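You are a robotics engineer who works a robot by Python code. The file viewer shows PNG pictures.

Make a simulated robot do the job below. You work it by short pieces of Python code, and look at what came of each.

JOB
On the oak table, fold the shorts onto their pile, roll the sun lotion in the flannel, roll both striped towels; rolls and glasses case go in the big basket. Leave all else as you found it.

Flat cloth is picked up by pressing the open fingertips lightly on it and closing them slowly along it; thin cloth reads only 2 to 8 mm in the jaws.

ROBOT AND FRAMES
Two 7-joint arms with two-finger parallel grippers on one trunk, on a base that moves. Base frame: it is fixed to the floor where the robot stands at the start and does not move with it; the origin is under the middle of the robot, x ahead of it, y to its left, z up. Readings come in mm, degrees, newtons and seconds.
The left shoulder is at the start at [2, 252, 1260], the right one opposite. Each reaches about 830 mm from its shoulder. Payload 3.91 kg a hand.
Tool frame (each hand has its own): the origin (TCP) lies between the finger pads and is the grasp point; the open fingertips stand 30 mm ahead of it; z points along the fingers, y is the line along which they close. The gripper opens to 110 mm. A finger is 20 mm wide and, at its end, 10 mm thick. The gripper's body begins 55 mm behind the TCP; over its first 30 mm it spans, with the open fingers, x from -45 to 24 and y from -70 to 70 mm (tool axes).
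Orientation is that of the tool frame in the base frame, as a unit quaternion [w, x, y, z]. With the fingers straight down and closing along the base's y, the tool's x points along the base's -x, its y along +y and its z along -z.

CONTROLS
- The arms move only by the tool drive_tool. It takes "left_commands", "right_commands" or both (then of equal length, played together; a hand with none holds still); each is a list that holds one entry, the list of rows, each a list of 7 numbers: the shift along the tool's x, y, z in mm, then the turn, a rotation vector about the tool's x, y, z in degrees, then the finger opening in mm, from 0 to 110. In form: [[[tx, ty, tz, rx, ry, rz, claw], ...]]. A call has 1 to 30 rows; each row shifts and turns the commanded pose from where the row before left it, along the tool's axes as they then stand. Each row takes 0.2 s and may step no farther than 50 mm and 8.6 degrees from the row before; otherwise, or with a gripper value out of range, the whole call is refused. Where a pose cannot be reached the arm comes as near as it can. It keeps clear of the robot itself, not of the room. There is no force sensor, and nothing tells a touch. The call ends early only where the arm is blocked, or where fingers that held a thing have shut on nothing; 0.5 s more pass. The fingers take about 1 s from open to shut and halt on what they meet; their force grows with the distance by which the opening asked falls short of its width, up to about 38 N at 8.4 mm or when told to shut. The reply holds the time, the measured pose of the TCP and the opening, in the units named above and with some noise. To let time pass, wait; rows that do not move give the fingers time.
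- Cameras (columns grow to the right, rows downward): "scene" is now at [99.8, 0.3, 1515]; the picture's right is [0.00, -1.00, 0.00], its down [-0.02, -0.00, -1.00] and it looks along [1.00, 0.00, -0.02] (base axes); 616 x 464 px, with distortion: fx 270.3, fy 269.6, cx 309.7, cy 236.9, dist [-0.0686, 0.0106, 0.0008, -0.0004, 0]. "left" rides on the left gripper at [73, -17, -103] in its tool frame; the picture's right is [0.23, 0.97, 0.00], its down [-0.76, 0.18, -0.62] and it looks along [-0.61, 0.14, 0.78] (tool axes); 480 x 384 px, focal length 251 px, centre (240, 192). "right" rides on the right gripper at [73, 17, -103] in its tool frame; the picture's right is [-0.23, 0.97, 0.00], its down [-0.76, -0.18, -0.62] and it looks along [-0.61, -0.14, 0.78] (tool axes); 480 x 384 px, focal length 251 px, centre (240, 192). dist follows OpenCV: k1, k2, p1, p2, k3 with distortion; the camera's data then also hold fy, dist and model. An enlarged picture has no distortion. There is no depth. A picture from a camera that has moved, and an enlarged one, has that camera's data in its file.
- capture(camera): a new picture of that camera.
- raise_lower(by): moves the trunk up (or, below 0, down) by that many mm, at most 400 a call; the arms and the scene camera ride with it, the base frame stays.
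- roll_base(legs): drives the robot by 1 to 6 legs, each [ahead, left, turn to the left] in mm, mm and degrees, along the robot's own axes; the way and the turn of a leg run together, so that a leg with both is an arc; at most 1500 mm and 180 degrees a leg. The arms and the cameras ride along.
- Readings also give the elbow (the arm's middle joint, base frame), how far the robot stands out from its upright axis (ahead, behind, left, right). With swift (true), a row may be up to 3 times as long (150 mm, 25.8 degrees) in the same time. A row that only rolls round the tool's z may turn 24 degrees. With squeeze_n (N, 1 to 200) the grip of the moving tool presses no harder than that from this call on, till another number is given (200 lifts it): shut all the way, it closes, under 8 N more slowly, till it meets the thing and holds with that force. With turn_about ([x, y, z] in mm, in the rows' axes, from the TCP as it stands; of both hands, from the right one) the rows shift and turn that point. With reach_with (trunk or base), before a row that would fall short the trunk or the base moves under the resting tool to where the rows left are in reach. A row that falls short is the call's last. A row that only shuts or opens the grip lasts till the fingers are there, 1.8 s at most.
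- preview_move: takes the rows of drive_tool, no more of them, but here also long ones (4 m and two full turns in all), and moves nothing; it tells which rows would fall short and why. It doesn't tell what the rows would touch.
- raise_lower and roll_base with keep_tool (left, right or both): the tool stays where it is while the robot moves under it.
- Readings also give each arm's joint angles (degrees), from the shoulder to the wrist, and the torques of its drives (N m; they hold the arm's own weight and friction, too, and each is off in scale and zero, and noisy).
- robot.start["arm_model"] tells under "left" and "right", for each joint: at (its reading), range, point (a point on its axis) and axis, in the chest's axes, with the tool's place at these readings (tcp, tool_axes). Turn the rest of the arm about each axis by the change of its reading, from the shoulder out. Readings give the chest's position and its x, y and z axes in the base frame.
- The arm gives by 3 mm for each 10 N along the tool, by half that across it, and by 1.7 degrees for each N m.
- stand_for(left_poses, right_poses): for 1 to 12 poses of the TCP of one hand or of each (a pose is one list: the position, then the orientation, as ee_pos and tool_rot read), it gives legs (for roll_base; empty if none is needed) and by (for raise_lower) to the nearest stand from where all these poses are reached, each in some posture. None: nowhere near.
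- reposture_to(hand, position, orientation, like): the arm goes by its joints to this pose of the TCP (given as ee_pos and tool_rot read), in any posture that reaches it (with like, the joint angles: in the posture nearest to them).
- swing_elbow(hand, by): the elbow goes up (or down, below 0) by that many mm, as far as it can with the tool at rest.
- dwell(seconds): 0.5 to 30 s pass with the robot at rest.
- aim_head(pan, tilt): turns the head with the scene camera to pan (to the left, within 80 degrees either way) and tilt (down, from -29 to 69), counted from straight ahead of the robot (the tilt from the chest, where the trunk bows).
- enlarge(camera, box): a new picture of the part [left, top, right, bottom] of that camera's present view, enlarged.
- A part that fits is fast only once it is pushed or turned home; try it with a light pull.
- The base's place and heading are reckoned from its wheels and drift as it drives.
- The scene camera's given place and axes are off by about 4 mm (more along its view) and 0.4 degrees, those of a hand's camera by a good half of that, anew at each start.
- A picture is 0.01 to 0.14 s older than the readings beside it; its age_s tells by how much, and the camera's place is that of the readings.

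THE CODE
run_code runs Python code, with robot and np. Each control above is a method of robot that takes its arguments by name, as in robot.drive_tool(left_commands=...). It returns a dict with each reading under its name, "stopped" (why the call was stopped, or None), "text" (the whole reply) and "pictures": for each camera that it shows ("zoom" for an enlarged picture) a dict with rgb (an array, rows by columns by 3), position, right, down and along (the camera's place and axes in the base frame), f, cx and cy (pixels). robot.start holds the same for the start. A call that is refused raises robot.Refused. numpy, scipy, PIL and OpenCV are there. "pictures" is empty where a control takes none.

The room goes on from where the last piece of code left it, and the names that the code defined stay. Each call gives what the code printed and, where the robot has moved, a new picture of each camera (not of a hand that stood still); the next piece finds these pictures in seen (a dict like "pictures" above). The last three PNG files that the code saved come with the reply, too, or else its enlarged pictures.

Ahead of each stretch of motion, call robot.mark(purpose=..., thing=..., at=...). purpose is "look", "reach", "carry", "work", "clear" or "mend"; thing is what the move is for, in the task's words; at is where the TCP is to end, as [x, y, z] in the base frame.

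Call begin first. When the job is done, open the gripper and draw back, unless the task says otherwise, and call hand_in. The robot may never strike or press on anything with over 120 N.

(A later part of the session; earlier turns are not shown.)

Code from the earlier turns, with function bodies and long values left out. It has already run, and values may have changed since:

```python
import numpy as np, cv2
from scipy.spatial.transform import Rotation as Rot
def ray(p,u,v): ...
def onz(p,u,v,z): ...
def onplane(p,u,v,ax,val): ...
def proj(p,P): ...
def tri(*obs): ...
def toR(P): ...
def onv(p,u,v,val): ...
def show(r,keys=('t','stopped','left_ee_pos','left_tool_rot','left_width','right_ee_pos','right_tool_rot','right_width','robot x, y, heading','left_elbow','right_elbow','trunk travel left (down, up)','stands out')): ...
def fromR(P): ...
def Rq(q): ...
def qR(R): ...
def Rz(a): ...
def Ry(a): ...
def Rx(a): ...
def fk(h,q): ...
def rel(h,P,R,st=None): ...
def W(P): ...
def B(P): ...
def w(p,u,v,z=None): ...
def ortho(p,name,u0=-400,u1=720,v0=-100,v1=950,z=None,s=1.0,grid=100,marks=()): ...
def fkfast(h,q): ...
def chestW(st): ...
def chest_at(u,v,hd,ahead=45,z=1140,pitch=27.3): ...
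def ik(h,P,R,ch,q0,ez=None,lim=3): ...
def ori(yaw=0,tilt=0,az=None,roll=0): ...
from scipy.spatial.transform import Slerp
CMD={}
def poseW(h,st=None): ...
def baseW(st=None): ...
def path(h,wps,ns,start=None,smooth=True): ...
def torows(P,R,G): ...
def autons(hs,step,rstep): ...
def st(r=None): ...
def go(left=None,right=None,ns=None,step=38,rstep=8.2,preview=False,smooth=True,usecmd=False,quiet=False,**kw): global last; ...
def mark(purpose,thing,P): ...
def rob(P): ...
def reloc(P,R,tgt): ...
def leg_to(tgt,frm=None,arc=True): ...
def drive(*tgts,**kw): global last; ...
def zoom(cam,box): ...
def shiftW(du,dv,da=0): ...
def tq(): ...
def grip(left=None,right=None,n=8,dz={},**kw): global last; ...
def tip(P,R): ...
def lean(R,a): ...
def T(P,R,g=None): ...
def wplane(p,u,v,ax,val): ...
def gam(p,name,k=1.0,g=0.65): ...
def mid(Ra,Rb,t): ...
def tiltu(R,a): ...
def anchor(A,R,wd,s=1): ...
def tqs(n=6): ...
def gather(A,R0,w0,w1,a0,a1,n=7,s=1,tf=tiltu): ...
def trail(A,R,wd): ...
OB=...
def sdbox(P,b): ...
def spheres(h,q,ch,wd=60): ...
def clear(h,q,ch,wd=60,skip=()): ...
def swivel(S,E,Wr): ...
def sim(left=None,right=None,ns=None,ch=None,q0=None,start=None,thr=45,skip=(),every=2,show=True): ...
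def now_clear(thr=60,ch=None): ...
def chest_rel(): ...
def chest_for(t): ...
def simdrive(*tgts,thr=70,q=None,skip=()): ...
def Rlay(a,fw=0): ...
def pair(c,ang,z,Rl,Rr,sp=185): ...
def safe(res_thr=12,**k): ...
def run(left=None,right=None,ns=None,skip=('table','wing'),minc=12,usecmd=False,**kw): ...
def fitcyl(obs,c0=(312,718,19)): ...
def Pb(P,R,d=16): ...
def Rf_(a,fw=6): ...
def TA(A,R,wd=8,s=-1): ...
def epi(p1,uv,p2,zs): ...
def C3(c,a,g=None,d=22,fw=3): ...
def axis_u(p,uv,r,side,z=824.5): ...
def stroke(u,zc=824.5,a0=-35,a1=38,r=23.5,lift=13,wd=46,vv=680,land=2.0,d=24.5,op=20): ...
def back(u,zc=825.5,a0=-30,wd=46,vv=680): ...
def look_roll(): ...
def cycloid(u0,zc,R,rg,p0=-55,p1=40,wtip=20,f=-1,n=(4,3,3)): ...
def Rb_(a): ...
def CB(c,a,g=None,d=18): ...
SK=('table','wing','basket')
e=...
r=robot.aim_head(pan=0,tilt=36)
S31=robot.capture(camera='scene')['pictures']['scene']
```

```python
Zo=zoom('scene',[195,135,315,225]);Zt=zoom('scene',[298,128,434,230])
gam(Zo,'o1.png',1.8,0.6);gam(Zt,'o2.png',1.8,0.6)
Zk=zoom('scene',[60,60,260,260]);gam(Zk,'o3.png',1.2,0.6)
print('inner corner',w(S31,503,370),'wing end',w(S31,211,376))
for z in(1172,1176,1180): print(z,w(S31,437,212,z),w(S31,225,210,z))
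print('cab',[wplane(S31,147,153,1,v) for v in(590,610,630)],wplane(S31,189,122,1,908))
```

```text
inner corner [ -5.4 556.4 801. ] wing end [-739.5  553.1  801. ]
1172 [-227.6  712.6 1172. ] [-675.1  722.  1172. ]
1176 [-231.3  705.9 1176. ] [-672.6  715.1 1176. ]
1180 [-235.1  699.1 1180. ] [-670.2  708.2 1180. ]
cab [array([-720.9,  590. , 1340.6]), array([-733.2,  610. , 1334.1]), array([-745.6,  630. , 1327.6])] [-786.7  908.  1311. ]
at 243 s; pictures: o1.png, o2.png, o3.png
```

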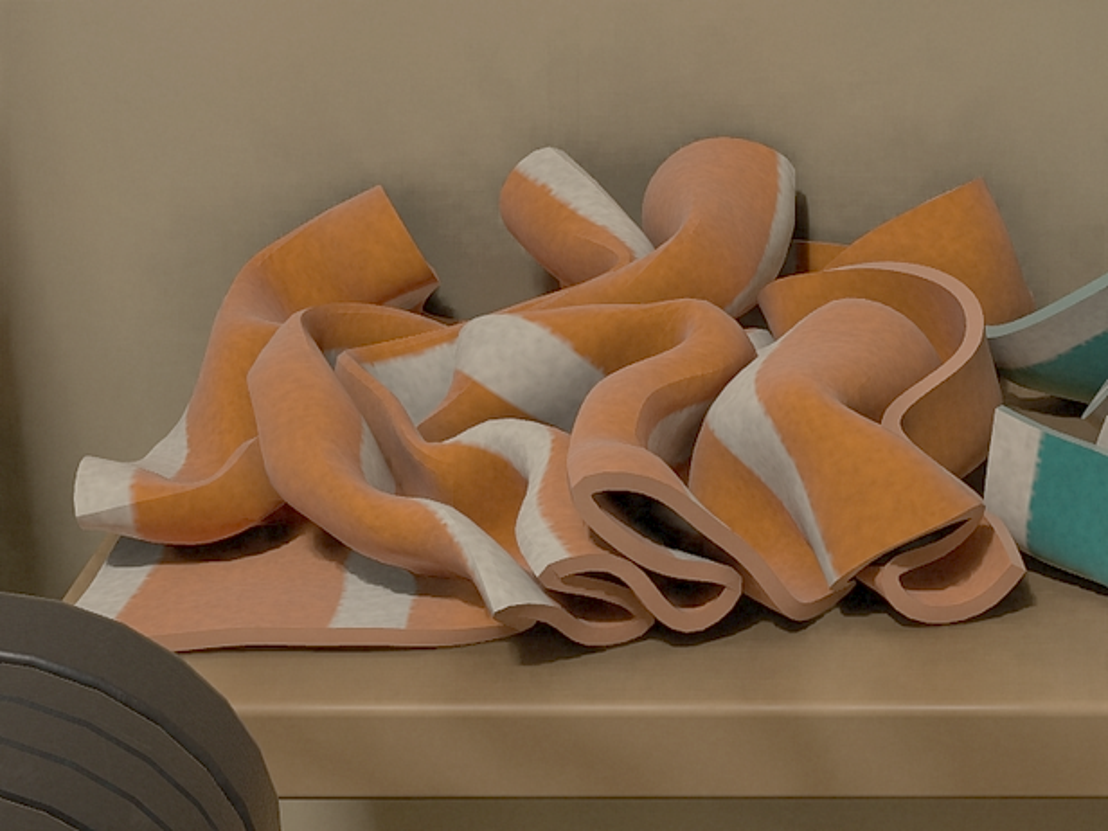

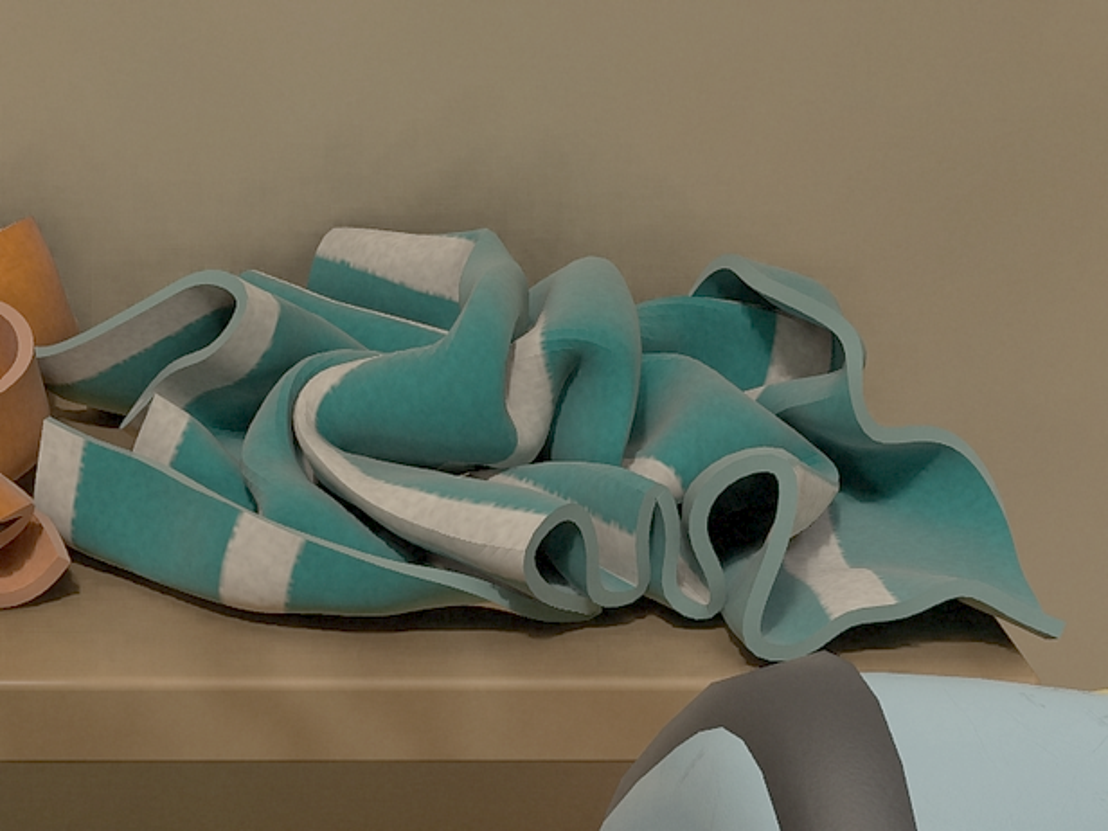

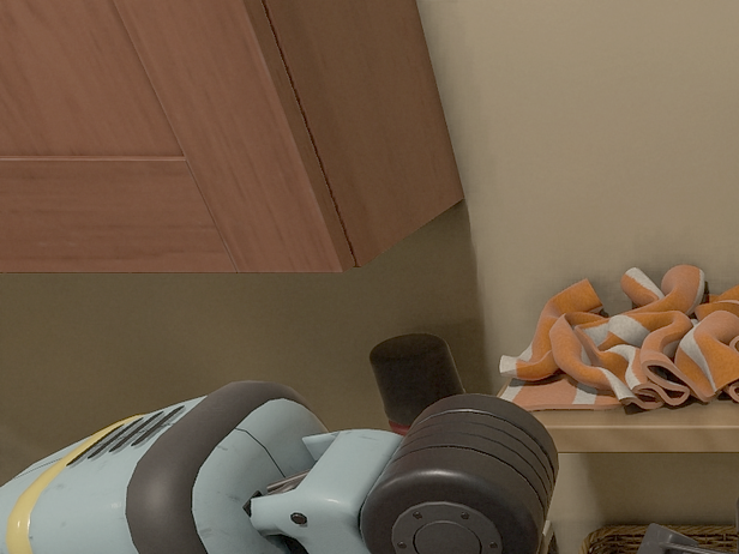

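```python
OB['cab']=[-1900,-750,600,915,1305,2100]
st()
print(OB)
import inspect
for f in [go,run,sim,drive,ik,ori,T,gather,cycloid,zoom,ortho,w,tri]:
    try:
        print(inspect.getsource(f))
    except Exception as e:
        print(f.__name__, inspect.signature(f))
S=robot.capture(camera='scene')['pictures']['scene']
from PIL import Image
Image.fromarray(S['rgb']).save('/tmp/s.png')
```

```text
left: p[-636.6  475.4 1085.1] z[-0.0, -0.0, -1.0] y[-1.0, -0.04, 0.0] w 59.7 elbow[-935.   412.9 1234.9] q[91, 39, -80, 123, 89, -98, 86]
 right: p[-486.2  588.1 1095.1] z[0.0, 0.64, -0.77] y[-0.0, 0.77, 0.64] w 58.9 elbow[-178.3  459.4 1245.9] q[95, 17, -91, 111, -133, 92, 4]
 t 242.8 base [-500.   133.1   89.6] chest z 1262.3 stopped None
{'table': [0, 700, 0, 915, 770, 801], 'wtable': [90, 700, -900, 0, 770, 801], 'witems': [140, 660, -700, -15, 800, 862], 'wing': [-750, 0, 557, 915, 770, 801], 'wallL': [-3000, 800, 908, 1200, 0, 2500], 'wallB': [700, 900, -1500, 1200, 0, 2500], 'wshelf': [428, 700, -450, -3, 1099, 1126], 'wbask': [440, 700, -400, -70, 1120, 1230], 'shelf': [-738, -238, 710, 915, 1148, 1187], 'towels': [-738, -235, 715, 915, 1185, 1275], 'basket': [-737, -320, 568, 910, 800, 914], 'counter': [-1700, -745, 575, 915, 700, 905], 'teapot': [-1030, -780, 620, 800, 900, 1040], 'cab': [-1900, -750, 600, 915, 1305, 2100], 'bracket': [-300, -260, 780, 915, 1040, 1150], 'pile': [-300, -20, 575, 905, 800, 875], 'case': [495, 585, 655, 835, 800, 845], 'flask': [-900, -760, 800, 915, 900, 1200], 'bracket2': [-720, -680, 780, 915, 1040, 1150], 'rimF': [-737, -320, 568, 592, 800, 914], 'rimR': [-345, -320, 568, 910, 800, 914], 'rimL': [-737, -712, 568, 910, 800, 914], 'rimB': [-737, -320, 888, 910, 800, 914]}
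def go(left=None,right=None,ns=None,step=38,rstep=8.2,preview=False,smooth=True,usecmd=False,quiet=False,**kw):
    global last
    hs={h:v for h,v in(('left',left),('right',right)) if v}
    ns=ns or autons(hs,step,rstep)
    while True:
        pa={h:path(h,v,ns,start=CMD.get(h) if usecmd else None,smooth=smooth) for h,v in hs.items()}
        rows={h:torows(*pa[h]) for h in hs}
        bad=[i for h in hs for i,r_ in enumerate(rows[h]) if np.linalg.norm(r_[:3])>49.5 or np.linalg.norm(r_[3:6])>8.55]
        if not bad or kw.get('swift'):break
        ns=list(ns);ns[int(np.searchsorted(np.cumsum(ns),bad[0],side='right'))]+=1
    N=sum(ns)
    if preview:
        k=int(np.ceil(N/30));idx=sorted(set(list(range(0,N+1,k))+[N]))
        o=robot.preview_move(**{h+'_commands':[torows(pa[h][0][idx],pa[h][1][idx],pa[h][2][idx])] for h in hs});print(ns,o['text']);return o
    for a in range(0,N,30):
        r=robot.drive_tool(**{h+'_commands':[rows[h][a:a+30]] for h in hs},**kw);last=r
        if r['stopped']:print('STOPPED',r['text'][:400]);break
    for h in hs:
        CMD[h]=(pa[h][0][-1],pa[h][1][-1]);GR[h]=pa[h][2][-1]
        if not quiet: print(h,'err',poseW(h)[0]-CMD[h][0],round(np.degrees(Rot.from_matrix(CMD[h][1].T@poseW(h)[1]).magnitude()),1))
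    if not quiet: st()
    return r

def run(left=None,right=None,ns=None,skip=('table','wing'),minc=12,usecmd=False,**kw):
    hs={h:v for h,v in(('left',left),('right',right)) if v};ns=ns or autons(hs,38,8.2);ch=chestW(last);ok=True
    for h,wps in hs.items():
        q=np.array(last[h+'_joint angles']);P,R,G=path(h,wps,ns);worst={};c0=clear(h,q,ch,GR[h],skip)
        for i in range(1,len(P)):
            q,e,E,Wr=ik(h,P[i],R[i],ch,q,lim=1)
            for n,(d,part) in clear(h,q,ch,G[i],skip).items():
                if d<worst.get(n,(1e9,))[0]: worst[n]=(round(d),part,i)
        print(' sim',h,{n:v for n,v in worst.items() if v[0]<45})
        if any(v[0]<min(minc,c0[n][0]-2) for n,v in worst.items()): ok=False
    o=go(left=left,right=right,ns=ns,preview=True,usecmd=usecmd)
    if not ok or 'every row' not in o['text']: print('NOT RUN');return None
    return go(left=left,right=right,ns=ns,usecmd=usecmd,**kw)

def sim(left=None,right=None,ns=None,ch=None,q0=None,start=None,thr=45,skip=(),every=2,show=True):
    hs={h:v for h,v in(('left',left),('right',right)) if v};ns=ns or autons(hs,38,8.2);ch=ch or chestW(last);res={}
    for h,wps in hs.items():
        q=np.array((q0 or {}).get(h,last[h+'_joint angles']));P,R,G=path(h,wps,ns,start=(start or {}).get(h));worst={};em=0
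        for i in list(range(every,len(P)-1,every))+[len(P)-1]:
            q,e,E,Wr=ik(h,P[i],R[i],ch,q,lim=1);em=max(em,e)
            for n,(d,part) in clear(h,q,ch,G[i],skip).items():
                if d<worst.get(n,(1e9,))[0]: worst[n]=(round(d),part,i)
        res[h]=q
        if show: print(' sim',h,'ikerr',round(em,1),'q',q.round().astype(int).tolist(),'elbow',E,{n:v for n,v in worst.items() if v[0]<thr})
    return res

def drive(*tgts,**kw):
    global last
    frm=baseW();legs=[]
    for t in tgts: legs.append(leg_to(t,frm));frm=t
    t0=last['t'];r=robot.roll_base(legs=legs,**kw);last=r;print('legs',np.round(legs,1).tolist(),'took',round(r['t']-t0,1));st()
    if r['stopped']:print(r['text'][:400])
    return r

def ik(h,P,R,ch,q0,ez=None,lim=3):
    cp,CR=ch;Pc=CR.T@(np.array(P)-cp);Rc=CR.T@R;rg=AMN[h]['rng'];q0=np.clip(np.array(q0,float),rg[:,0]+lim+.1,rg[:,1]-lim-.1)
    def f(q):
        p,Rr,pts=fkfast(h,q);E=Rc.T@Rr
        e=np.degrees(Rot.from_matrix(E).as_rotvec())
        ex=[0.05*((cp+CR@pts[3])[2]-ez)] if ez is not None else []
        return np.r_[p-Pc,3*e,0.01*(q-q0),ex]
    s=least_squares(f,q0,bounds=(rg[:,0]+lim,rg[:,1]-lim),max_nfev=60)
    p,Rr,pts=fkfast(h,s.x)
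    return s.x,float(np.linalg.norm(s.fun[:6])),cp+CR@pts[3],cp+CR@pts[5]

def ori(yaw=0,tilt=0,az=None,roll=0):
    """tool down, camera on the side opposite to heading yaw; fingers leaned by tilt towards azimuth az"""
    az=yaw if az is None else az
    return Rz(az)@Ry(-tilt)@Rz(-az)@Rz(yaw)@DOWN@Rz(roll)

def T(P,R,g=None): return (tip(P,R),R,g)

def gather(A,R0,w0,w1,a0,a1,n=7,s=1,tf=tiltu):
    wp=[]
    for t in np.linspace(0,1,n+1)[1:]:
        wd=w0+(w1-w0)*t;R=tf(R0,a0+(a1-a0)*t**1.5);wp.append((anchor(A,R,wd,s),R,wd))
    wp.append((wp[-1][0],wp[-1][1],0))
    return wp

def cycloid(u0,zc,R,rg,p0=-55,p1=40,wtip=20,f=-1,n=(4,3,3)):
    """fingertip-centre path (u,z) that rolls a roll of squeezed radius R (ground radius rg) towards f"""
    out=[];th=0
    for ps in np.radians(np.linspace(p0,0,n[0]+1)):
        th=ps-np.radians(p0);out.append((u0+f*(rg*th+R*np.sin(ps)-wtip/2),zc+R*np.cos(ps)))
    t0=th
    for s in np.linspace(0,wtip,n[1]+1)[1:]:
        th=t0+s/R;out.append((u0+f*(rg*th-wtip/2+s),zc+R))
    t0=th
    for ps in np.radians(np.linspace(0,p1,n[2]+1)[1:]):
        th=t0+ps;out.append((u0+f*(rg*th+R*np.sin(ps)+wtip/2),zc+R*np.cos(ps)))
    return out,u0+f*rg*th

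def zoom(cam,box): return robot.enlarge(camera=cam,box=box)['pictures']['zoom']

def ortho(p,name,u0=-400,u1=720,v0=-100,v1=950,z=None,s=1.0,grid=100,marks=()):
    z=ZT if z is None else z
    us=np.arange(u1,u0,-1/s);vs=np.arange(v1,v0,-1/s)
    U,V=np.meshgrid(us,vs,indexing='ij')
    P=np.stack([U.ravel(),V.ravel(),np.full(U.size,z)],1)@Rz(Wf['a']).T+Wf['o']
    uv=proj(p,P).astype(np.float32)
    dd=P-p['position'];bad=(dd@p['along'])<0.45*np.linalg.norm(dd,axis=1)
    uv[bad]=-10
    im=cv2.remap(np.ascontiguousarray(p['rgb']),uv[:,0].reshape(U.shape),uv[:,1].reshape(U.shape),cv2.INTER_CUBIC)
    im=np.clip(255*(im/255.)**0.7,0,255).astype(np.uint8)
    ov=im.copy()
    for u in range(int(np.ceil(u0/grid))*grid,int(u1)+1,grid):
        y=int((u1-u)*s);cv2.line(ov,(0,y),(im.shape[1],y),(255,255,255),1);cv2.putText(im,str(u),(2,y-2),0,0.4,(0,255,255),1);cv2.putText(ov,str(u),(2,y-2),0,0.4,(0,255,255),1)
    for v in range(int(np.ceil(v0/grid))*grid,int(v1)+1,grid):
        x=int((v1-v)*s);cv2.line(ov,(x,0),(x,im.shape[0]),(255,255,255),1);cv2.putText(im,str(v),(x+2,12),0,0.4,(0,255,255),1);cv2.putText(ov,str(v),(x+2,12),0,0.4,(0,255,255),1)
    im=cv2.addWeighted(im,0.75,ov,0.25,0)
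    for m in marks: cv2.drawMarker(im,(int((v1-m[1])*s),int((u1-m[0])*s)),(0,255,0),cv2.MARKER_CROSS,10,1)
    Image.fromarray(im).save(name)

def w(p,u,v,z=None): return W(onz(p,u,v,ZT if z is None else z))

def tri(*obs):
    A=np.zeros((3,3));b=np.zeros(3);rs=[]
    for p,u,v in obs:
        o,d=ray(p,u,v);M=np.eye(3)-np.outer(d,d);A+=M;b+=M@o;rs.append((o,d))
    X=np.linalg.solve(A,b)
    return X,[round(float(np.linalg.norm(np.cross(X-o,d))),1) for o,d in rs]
at 243 s; pictures: s.png
```

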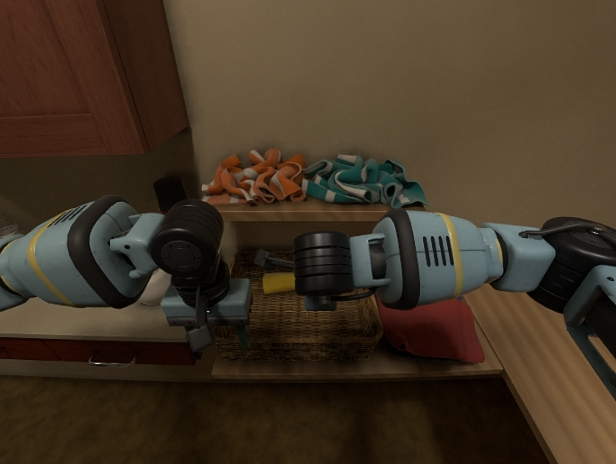

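```python
Zo=zoom('scene',[195,130,315,220]);Zt=zoom('scene',[300,130,435,225])
print(Zo['rgb'].shape,Zt['rgb'].shape)
gam(Zo,'/tmp/zo.png',2.0,0.7);gam(Zt,'/tmp/zt.png',2.0,0.7)
```

```text
(462, 616, 3) (462, 616, 3)
at 243 s; pictures: zo.png, zt.png
```

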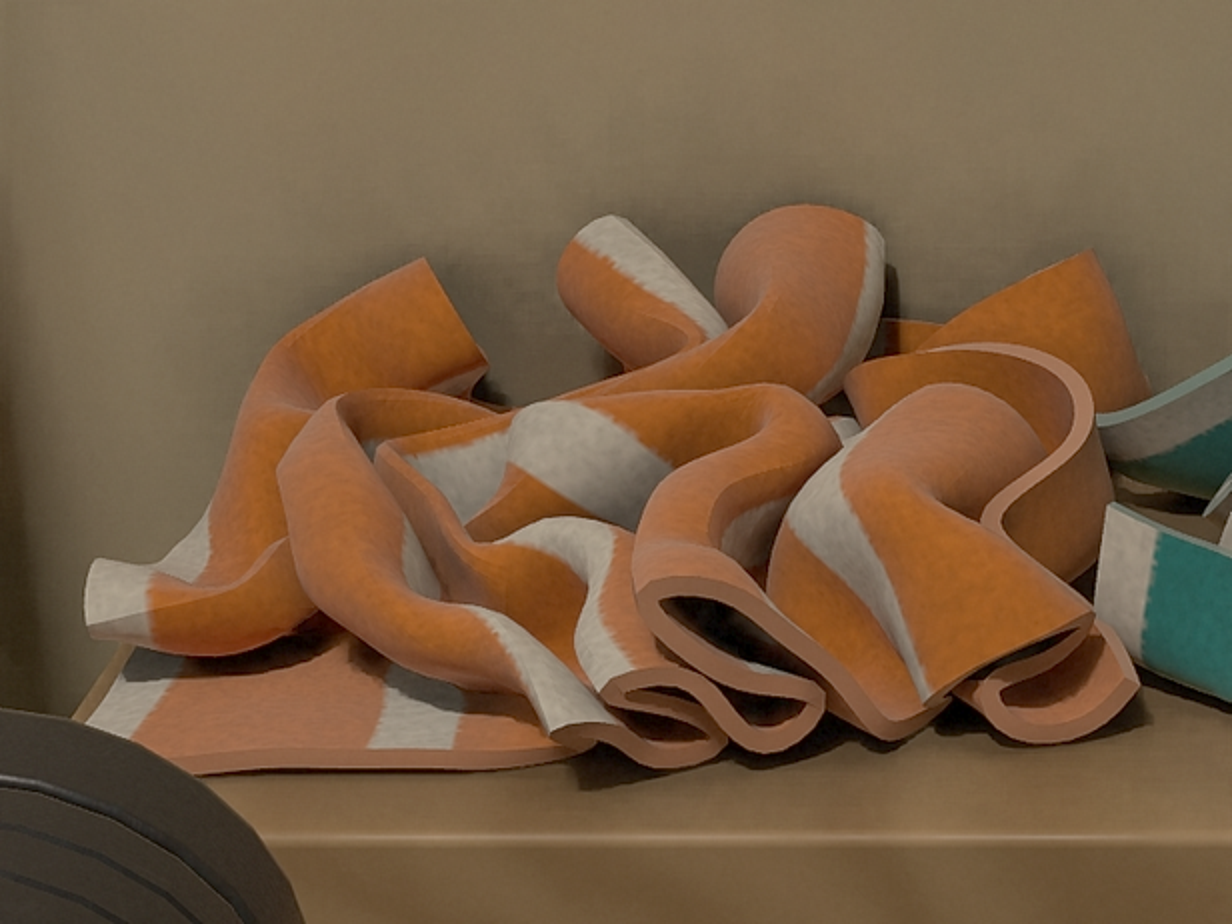

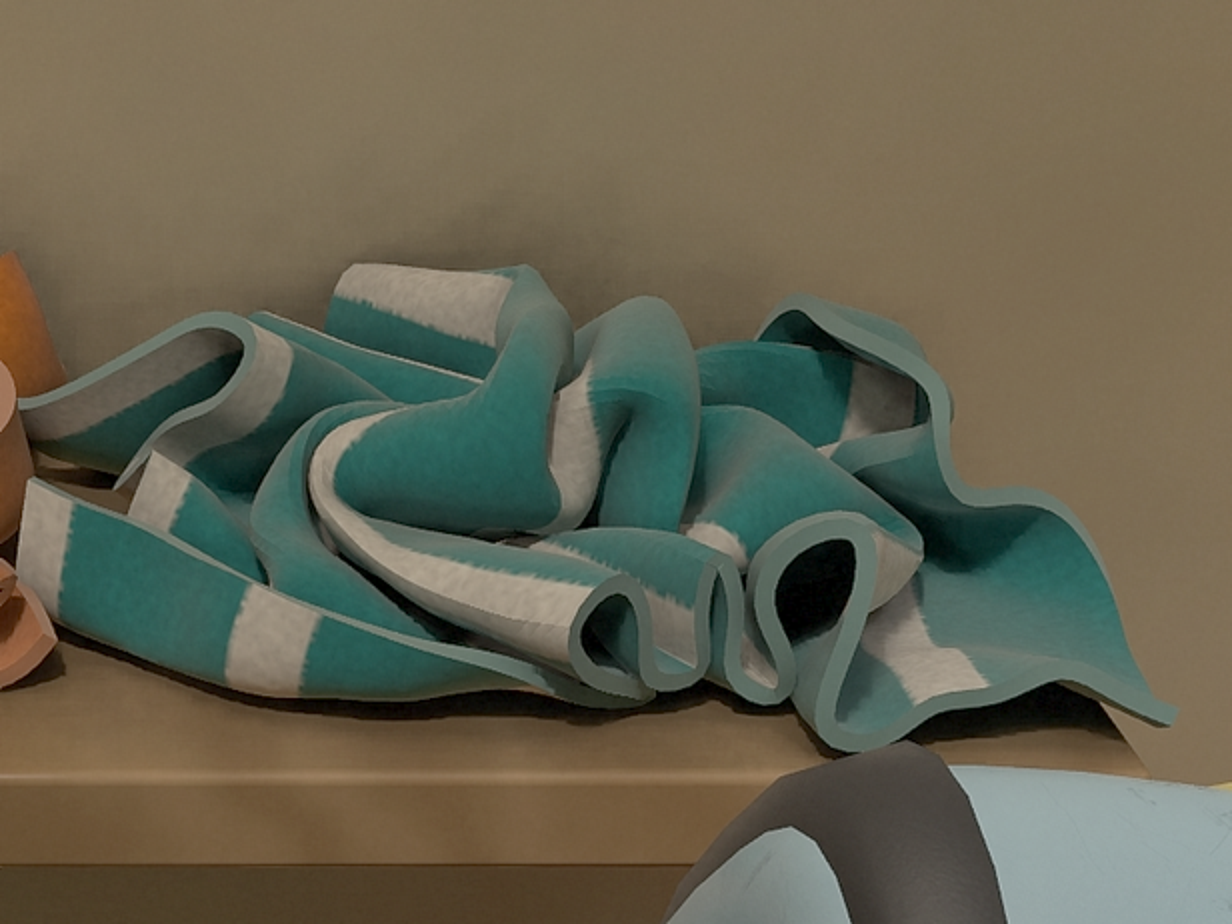

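```python
np.set_printoptions(precision=1,suppress=True)
for n,(x,y) in dict(shelfFL=(20,776),shelfFR=(1148,776),shelfR2=(1100,703),flapbot=(55,622),flapbot2=(260,700),low=(850,752),arch=(1060,684),tipR=(1172,722)).items():
    print(n,w(Zt,x/2,y/2,1175))
for z in(1185,1195,1205,1215,1225): print(z,w(Zt,15,240,z),w(Zt,586,355,z),w(Zt,75,227,z))
print('shelf bottom',wplane(Zt,200,432,1,w(Zt,200,388,1175)[1]))
print(W(Zt['position']))
print(robot.start['arm_model']['right'])
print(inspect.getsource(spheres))
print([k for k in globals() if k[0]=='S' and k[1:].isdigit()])
```

```text
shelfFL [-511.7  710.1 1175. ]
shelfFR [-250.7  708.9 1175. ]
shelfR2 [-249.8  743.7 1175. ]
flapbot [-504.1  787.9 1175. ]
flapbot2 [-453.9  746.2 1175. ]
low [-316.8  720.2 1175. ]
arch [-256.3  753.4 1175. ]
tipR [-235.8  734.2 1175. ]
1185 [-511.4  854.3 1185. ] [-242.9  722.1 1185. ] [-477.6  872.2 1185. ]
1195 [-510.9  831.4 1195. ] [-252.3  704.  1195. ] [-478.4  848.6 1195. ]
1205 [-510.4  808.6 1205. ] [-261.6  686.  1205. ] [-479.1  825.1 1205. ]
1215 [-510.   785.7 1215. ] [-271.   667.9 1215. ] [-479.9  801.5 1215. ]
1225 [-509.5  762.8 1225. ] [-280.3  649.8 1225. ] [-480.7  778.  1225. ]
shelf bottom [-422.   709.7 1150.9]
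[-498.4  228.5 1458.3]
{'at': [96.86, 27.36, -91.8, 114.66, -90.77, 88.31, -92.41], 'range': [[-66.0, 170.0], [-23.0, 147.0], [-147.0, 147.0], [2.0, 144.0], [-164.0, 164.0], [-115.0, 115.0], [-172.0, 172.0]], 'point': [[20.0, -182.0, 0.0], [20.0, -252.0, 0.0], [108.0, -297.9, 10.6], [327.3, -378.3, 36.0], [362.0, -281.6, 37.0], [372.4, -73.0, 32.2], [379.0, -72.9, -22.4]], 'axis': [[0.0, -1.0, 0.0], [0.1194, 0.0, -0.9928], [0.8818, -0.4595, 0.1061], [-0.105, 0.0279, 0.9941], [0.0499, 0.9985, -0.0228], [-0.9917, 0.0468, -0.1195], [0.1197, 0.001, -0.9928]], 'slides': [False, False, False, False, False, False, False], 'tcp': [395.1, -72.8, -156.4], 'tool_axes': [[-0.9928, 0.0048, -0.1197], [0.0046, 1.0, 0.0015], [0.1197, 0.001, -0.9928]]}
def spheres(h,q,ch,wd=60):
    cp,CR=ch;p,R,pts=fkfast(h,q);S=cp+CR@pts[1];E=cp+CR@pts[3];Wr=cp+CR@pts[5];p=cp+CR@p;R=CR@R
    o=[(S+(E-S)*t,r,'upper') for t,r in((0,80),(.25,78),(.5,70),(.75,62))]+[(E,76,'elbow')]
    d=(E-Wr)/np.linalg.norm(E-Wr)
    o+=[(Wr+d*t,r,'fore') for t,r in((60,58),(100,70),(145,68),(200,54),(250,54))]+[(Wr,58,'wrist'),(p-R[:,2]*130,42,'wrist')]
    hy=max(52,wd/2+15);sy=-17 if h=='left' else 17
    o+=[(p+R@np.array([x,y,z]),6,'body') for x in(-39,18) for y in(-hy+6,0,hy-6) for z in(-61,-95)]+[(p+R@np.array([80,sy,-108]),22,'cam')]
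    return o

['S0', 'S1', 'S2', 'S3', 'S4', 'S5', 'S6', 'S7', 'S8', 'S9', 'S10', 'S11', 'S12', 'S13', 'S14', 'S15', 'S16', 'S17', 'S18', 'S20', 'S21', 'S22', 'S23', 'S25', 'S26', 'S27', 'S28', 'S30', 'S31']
at 243 s; pictures: none, as the robot has not moved
```

```python
OB['shelf']=[-738,-248,708,915,1148,1177];OB['towels']=[-738,-250,740,915,1177,1250]
RL=ori(160,30,70);RR=ori(0,55,90)
Lw=[T([-560,600,1220],ori(125,20,80),50),T([-503,738,1280],RL,36)]
Rw=[T([-360,600,1170],ori(0,48,90),55),T([-258,665,1222],RR,50)]
r=sim(left=Lw,right=Rw,ns=[6,5],thr=80)
go(left=Lw,right=Rw,ns=[6,5],preview=True)
# laying poses
def test(base,poses,low=True,q=r):
    ch=chest_at(*base) if low else chest_for(base)
    for h,(P,R) in poses.items():
        qq,e,E,Wr=ik(h,tip(P,R),R,ch,q[h])
        print(base,h,'e',round(e,1),qq.round().astype(int).tolist(),E.round(),{n:(round(d),p) for n,(d,p) in clear(h,qq,ch,10,('table',)).items() if d<70})
for base in[(-200,100,45),(-190,100,35),(-215,80,55)]:
    for vv,zz,tl in((430,1100,15),(300,900,40),(230,810,48)):
        test(base,dict(left=([30,vv,zz],ori(180,tl,90)),right=([540,vv,zz],ori(-15,tl,75))))
```

```text
sim left ikerr 0.0 q [111, 7, -73, 61, 76, -88, 124] elbow [-761.8  457.1 1348.6] {'cab': (41, 'fore', 8)}
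 sim right ikerr 0.0 q [105, 55, -82, 122, -130, 78, -21] elbow [  10.5  343.3 1291.8] {}
[6, 5] every row is in reach
(-200, 100, 45) left e 105.4 [167, 13, -124, 94, 144, -82, 169] [-208.  517. 1372.] {}
(-200, 100, 45) right e 20.2 [132, 11, -75, 11, -98, 89, -119] [ 272.  169. 1221.] {}
(-200, 100, 45) left e 52.6 [18, -20, -68, 122, -75, -112, 151] [-263.  196.  830.] {}
(-200, 100, 45) right e 0.0 [94, 60, -66, 82, -93, 52, -104] [ 344. -101. 1066.] {'wshelf': (-15, 'fore'), 'wbask': (33, 'fore')}
(-200, 100, 45) left e 31.5 [13, -20, -73, 103, -76, -112, 169] [-281.  176.  835.] {}
(-200, 100, 45) right e 0.0 [71, 68, -58, 84, -81, 33, -122] [ 315. -164. 1034.] {'witems': (51, 'fore'), 'wshelf': (39, 'fore'), 'wbask': (65, 'fore')}
(-190, 100, 35) left e 132.5 [167, 28, -124, 103, 140, -85, 169] [-187.  573. 1353.] {}
(-190, 100, 35) right e 43.7 [131, -1, -74, 11, -97, 82, -118] [ 251.  140. 1216.] {}
(-190, 100, 35) left e 47.4 [12, -20, -64, 128, -83, -112, 150] [-257.  191.  834.] {}
(-190, 100, 35) right e 0.0 [97, 42, -65, 72, -97, 56, -107] [ 330.  -91. 1050.] {'wshelf': (-7, 'fore'), 'wbask': (52, 'fore')}
(-190, 100, 35) left e 27.8 [8, -20, -67, 108, -82, -112, 169] [-275.  177.  840.] {}
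(-190, 100, 35) right e 0.0 [78, 51, -58, 76, -89, 41, -122] [ 299. -161.  999.] {'witems': (39, 'fore'), 'wshelf': (56, 'fore')}
(-215, 80, 55) left e 73.0 [167, -1, -124, 83, 145, -81, 169] [-231.  446. 1374.] {}
(-215, 80, 55) right e 9.4 [133, 21, -76, 11, -99, 93, -120] [ 281.  184. 1223.] {}
(-215, 80, 55) left e 57.0 [26, -20, -70, 117, -63, -112, 152] [-268.  199.  828.] {}
(-215, 80, 55) right e 0.0 [93, 74, -70, 85, -87, 47, -104] [ 347. -102. 1092.] {'wshelf': (-24, 'fore'), 'wbask': (19, 'fore')}
(-215, 80, 55) left e 34.3 [21, -20, -78, 100, -66, -112, 169] [-286.  172.  829.] {}
(-215, 80, 55) right e 0.0 [69, 82, -65, 86, -63, 23, -131] [ 328. -152. 1084.] {'witems': (67, 'fore'), 'wshelf': (15, 'fore'), 'wbask': (42, 'elbow')}
at 243 s; pictures: scene
```

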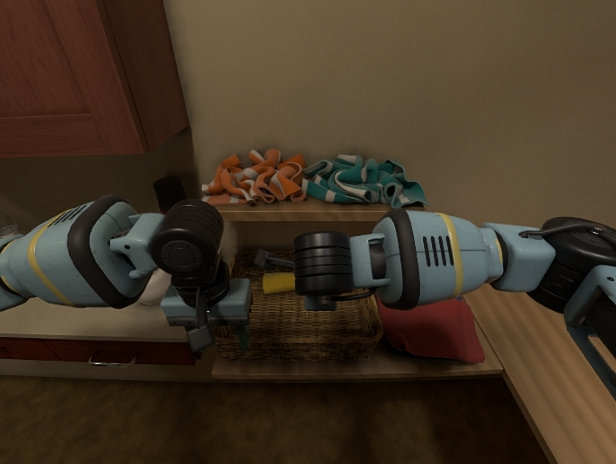

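```python
def side(az,pitch,cam='L'):
    return ori(az-90 if cam=='L' else az+90,90-pitch,az)
RA=side(158,14)
print(RA)
G0=np.array([-272,748,1198.])
pre=G0-85*RA[:,2]
Rw=[T([-330,610,1130],side(112,32),52),T([-200,665,1205],side(145,18),44),T(pre,RA,40)]
r=sim(right=Rw,ns=[5,5,3],thr=90)
go(right=Rw,ns=[5,5,3],preview=True)
print(pre)
```

```text
[[-0.4 -0.2 -0.9]
 [-0.9  0.1  0.4]
 [-0.   1.  -0.2]]
 sim right ikerr 0.0 q [81, 56, -61, 69, -36, 64, -160] elbow [  16.8  333.5 1218.2] {}
[5, 5, 3] every row is in reach
[-195.5  717.1 1218.6]
at 243 s; pictures: scene
```

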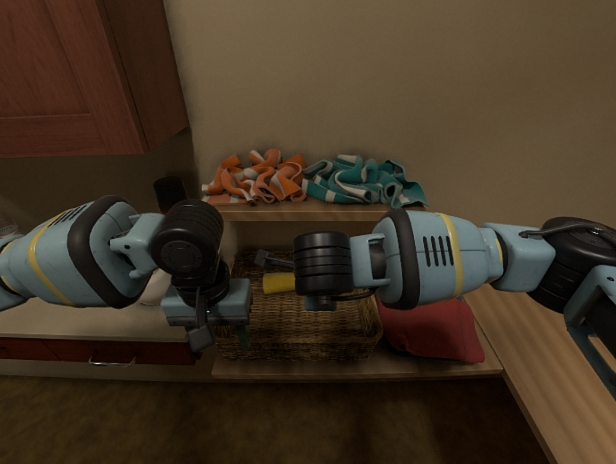

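```python
RA=side(158,14,'R')
R0=poseW('right')[1]
sl=Slerp([0,1],Rot.from_matrix([R0,RA]));print(np.degrees(Rot.from_matrix(R0.T@RA).magnitude()))
Rw=[(np.array([-320,590,1130.]),sl(0.35).as_matrix(),52),(np.array([-180,660,1205.]),sl(0.8).as_matrix(),44),T(pre,RA,40)]
mark('reach','teal striped towel',tip(pre,RA))
r=run(right=Rw,ns=[6,8,4],squeeze_n=200)
```

```text
145.57265408195954
 sim right {}
[6, 8, 4] every row is in reach
right err [ 0.3 -0.   0.4] 0.3
 left: p[-636.7  475.4 1085.5] z[-0.0, -0.0, -1.0] y[-1.0, -0.04, 0.0] w 59.7 elbow[-935.   411.9 1235. ] q[91, 39, -80, 123, 89, -98, 86]
 right: p[-168.3  706.2 1226.2] z[-0.9, 0.36, -0.24] y[0.22, -0.1, -0.97] w 40.0 elbow[  11.3  335.7 1202.8] q[76, 55, -52, 68, -42, 67, 24]
 t 246.8 base [-500.   133.1   89.6] chest z 1262.5 stopped None
at 247 s; pictures: scene, right
```

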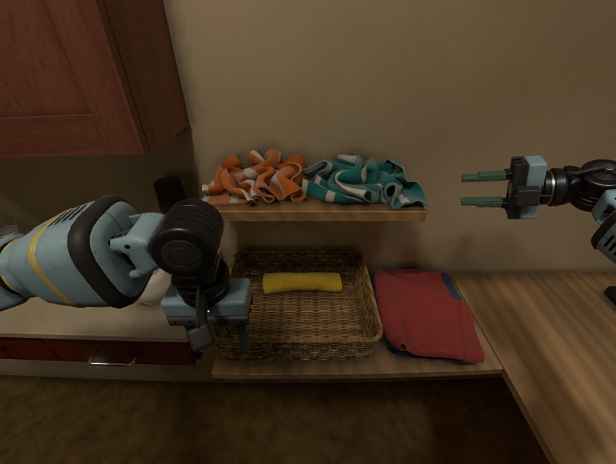

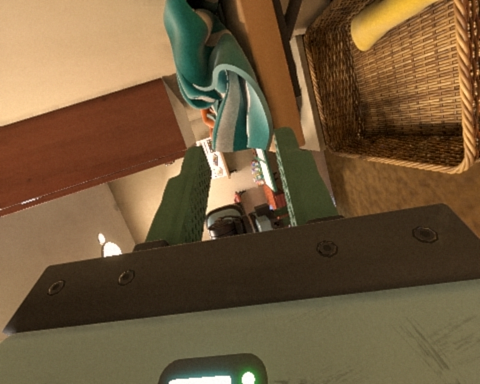

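```python
H=seen['right'];S32=seen['scene']
Zh=zoom('right',[150,10,330,170]);Zs=zoom('scene',[380,150,490,230])
print(Zh['rgb'].shape,Zs['rgb'].shape)
gam(Zh,'/tmp/zh.png',2.0,0.9);gam(Zs,'/tmp/zs.png',2.0,0.7)
```

```text
(384, 480, 3) (462, 616, 3)
at 247 s; pictures: zh.png, zs.png
```

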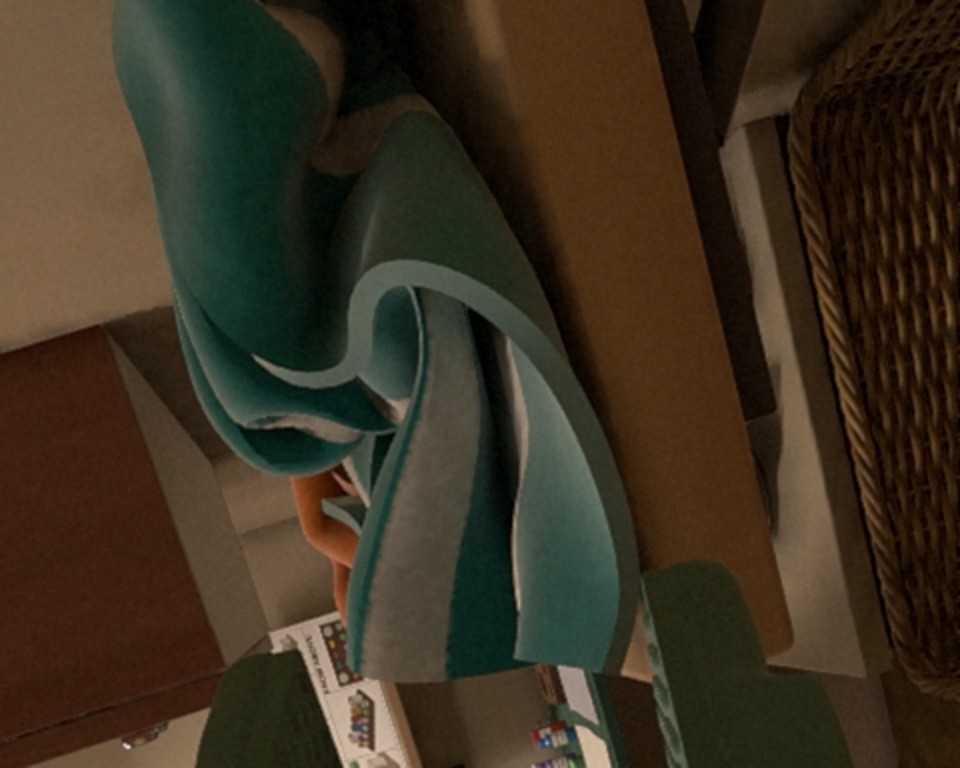

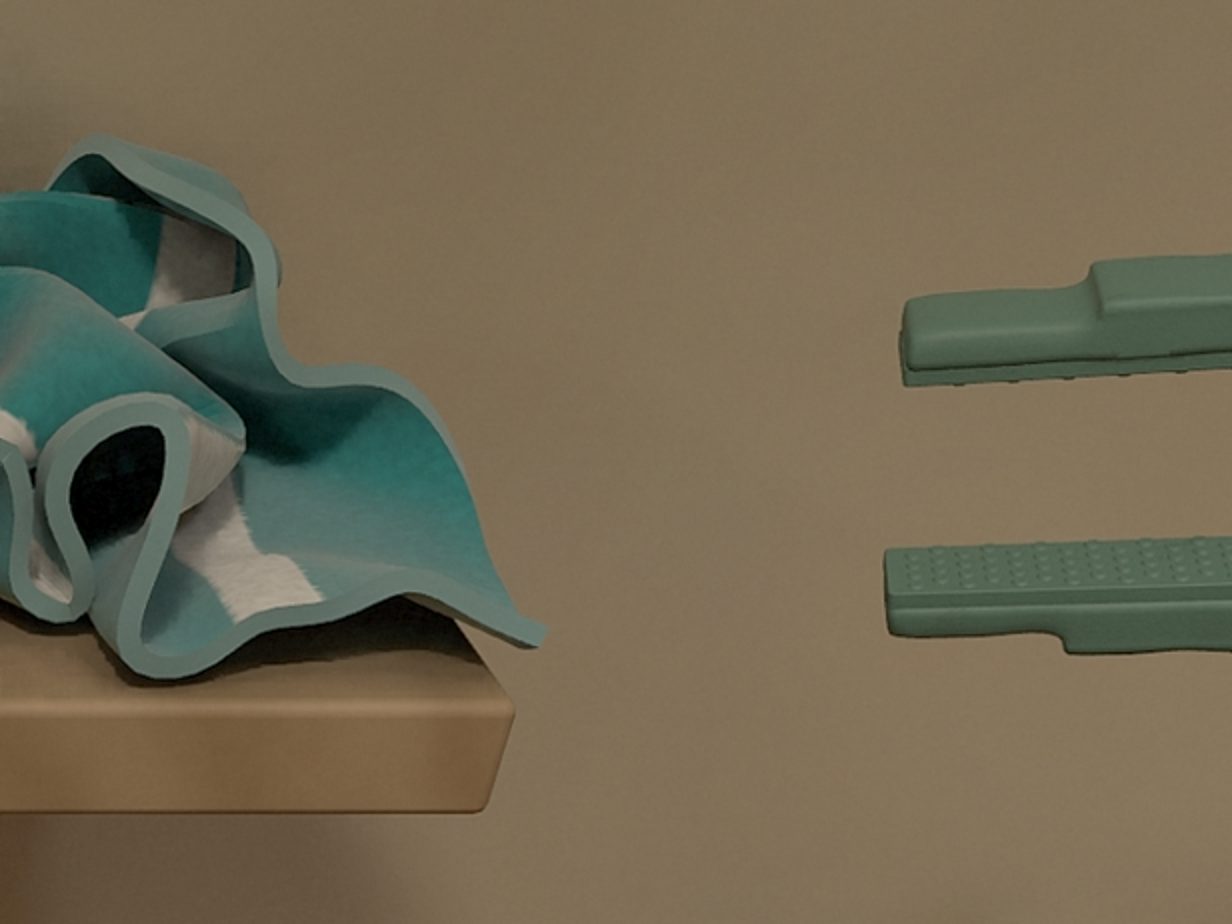

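```python
def tw(*obs):
    X,e=tri(*obs);return W(X).round(1),e
print('corner',tw((Zs,541/2,636/2),(Zh,613/2,672/2)))
print('shelf bottom corner',tw((Zs,486/2,811/2),(Zh,795/2,650/2)))
print('loop top',tw((Zs,150/2,394/2),(Zh,352/2,672/2)))
# right edge: walk
for a,b in[((480,550),(630,570)),((465,470),(590,420)),((420,400),(500,310)),((370,375),(400,268)),((300,372),(355,340)),((265,260),(255,358))]:
    print(a,b,tw((Zs,a[0]/2,a[1]/2),(Zh,b[0]/2,b[1]/2)))
P,R=poseW('right')
for s in(1,-1):
    A=P+R@np.array([0,s*20,30]);print(A,proj(Zs,B(A))*2,proj(Zh,B(A))*2)
```

```text
corner (array([-250.7,  704.5, 1191.6]), [1.3, 1.3])
shelf bottom corner (array([-255.2,  696.9, 1157.4]), [0.9, 0.9])
loop top (array([-331.8,  712.7, 1235.9]), [2.8, 2.8])
(480, 550) (630, 570) (array([-253.3,  724.4, 1190.6]), [9.5, 9.5])
(465, 470) (590, 420) (array([-248.5,  749.9, 1193.3]), [11.3, 11.3])
(420, 400) (500, 310) (array([-253.9,  769.6, 1200.7]), [10.2, 10.2])
(370, 375) (400, 268) (array([-263.5,  779.3, 1208. ]), [4.6, 4.6])
(300, 372) (355, 340) (array([-281.6,  772.6, 1214.7]), [1.8, 1.8])
(265, 260) (255, 358) (array([-292. ,  777.2, 1234.8]), [3.7, 3.7])
[-190.9  715.2 1199.6] [[844.1 578.2]] [[632.7 642.7]]
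[-199.7  719.  1238.4] [[855.7 381.5]] [[322.  706.5]]
at 247 s; pictures: none, as the robot has not moved
```

```python
def t2(a,b,dx=-36,dy=4): return tw((Zs,(a[0]+dx)/2,(a[1]+dy)/2),(Zh,b[0]/2,b[1]/2))
print('lower tip wall-side corner',t2((885,550),(642,575)), P+R@np.array([10,20,30]))
print('corner',t2((541,636),(613,672)))
print('shelf bottom corner',t2((486,811),(795,650)))
print('loop top',t2((150,394),(352,672)))
edge=[(613,672),(630,600),(622,520),(590,420),(550,355),(500,310),(450,280),(400,268),(365,290),(355,340),(330,378),(255,358)]
curve=np.array([(541,636),(500,595),(478,540),(465,470),(440,425),(410,392),(370,375),(300,372),(272,330),(265,260),(235,215),(140,175),(95,145)],float)
cv=np.concatenate([np.linspace(curve[i],curve[i+1],12) for i in range(len(curve)-1)])
for b in edge:
    rs=[t2(a,b) for a in cv];i=int(np.argmin([r_[1][0] for r_ in rs]));print(b,cv[i],rs[i])
```

```text
lower tip wall-side corner (array([-185.4,  723.8, 1198.8]), [1.4, 1.4]) [-187.1  724.4 1199.5]
corner (array([-257.5,  703.8, 1190.6]), [1.8, 1.8])
shelf bottom corner (array([-261.6,  696.4, 1155.8]), [1.8, 1.8])
loop top (array([-338.5,  712.1, 1235.7]), [2.6, 2.6])
(613, 672) [541. 636.] (array([-257.5,  703.8, 1190.6]), [1.8, 1.8])
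(630, 600) [541. 636.] (array([-252.1,  715.1, 1185. ]), [1.2, 1.2])
(622, 520) [529.8 624.8] (array([-249.4,  727.5, 1182.1]), [0.2, 0.2])
(590, 420) [494. 580.] (array([-250.8,  744.5, 1182.8]), [0.1, 0.1])
(550, 355) [478. 540.] (array([-251. ,  755.9, 1186.1]), [0.1, 0.1])
(500, 310) [469.7 495.5] (array([-251.1,  764.7, 1191.9]), [0.1, 0.1])
(450, 280) [455.9 453.6] (array([-253.2,  771.5, 1198. ]), [0.0, 0.0])
(400, 268) [431.8 416. ] (array([-258.1,  776.3, 1204.4]), [0.1, 0.1])
(365, 290) [402.7 388.9] (array([-265.6,  776.3, 1210.3]), [0.0, 0.0])
(355, 340) [395.5 385.8] (array([-269.9,  770. , 1214. ]), [0.1, 0.1])
(330, 378) [294.9 364.4] (array([-292. ,  768.5, 1219.1]), [0.1, 0.1])
(255, 358) [268.2 291.8] (array([-297.5,  776.8, 1231.3]), [0.0, 0.0])
at 247 s; pictures: none, as the robot has not moved
```

```python
OB['shelf']=[-745,-260,695,915,1154,1180]
RA=side(173,10,'R')
A1=np.array([-255.5,723,1175.5])
Rw=[(anchor(A1+[22,-2,1],RA,34,1),RA,34),(anchor(A1,RA,32,1),RA,32)]
mark('reach','teal striped towel',Rw[-1][0])
r=run(right=Rw,ns=[3,2],usecmd=True)
Zh=zoom('right',[170,50,330,180]);Zs=zoom('scene',[390,160,480,228])
gam(Zh,'/tmp/zh.png',2.0,0.8);gam(Zs,'/tmp/zs.png',1.6,0.7)
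```

```text
sim right {}
[3, 2] every row is in reach
right err [0.4 0.  0.5] 0.2
 left: p[-636.7  475.5 1085.5] z[-0.0, -0.0, -1.0] y[-1.0, -0.04, 0.0] w 59.7 elbow[-935.   411.9 1235. ] q[91, 39, -80, 123, 89, -98, 86]
 right: p[-228.5  719.8 1197. ] z[-0.98, 0.12, -0.17] y[0.17, -0.02, -0.99] w 31.0 elbow[ -47.8  390.8 1189. ] q[78, 40, -52, 52, -39, 81, 12]
 t 248.7 base [-500.   133.1   89.6] chest z 1262.5 stopped None
at 249 s; pictures: scene, right, zh.png, zs.png
```

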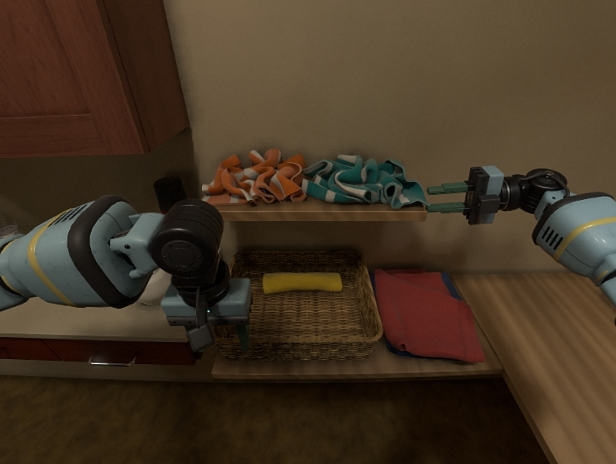

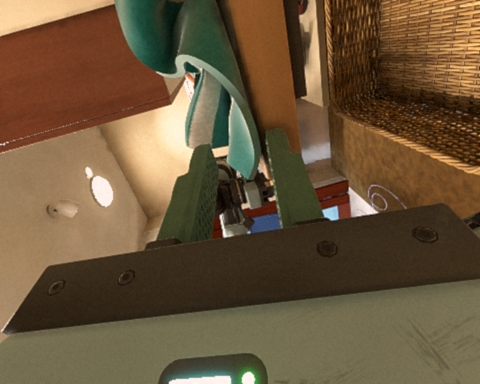

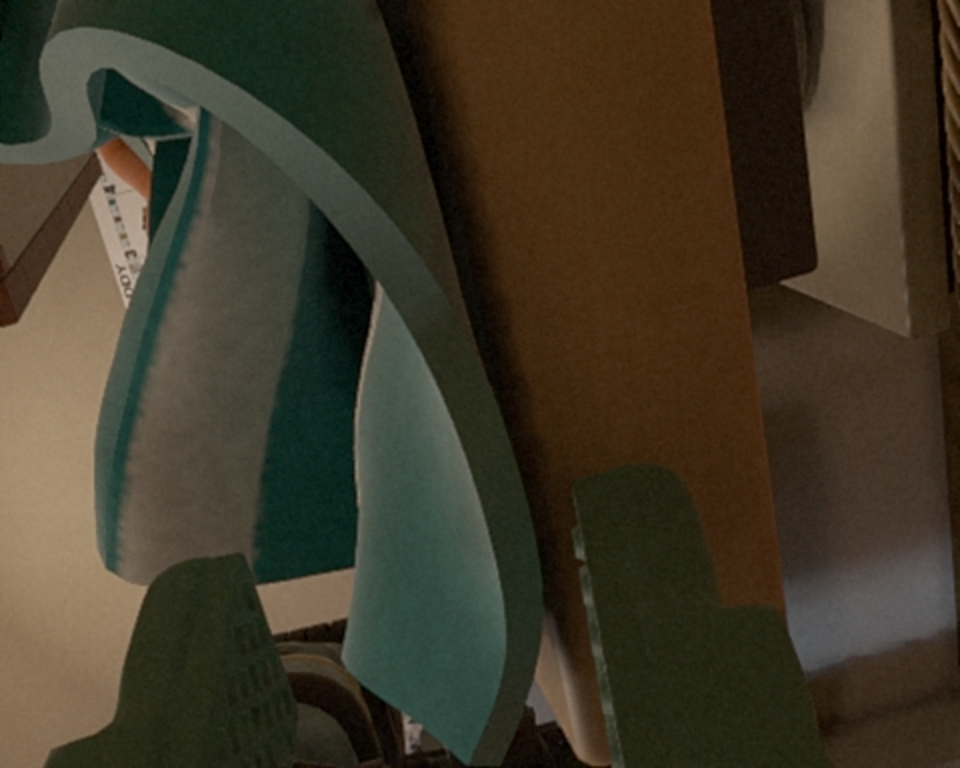

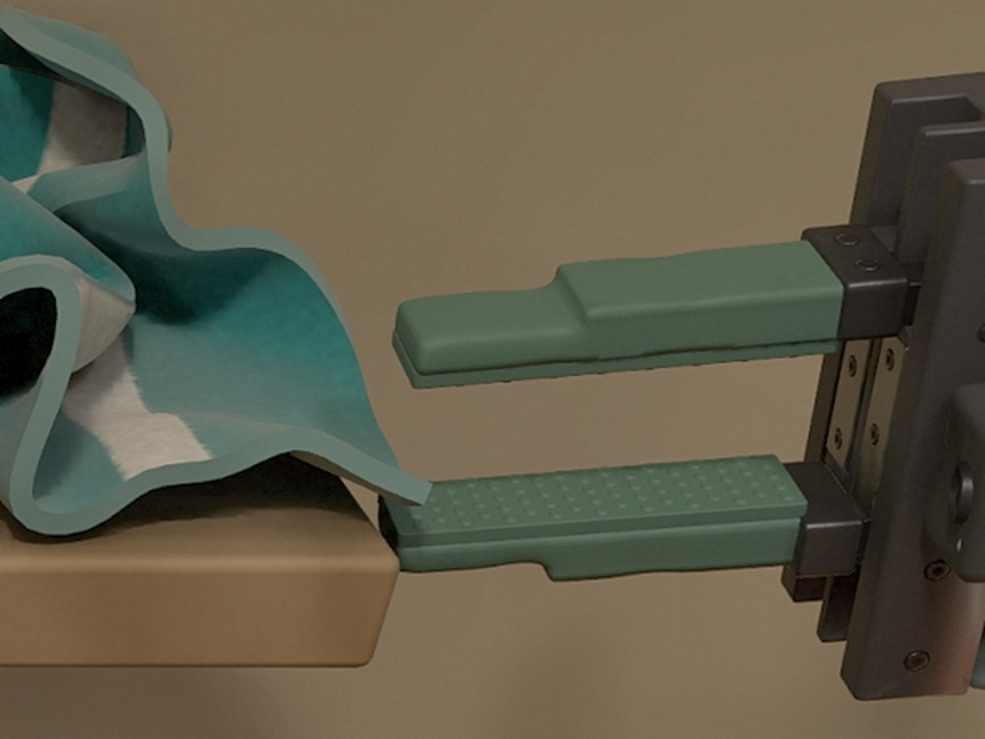

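```python
pts=[([-258.5,723,1177.5],32),([-259.5,723,1189],32),([-263,723,1194.5],30),([-285,725,1193.5],26),([-286,725,1193.5],12),([-286,725,1193.5],0)]
Rw=[(anchor(A,RA,max(g,5),1),RA,g) for A,g in pts]
mark('reach','teal striped towel',Rw[-1][0])
r=go(right=Rw,ns=[1,2,1,3,2,2],usecmd=True,squeeze_n=200)
Zh=zoom('right',[150,50,330,200]);Zs=zoom('scene',[380,160,470,228])
gam(Zh,'/tmp/zh.png',1.6,0.8);gam(Zs,'/tmp/zs.png',1.6,0.7)
```

```text
right err [0.5 0.4 0.5] 0.2
 left: p[-636.6  475.5 1085.5] z[-0.0, -0.0, -1.0] y[-1.0, -0.04, 0.0] w 59.7 elbow[-935.   411.9 1235. ] q[91, 39, -80, 123, 89, -98, 86]
 right: p[-256.6  721.9 1201.7] z[-0.98, 0.12, -0.17] y[0.17, -0.02, -0.99] w 2.6 elbow[ -53.   394.4 1187.1] q[78, 39, -52, 56, -40, 77, 14]
 t 251.1 base [-500.   133.1   89.6] chest z 1262.5 stopped None
at 251 s; pictures: scene, right, zh.png, zs.png
```

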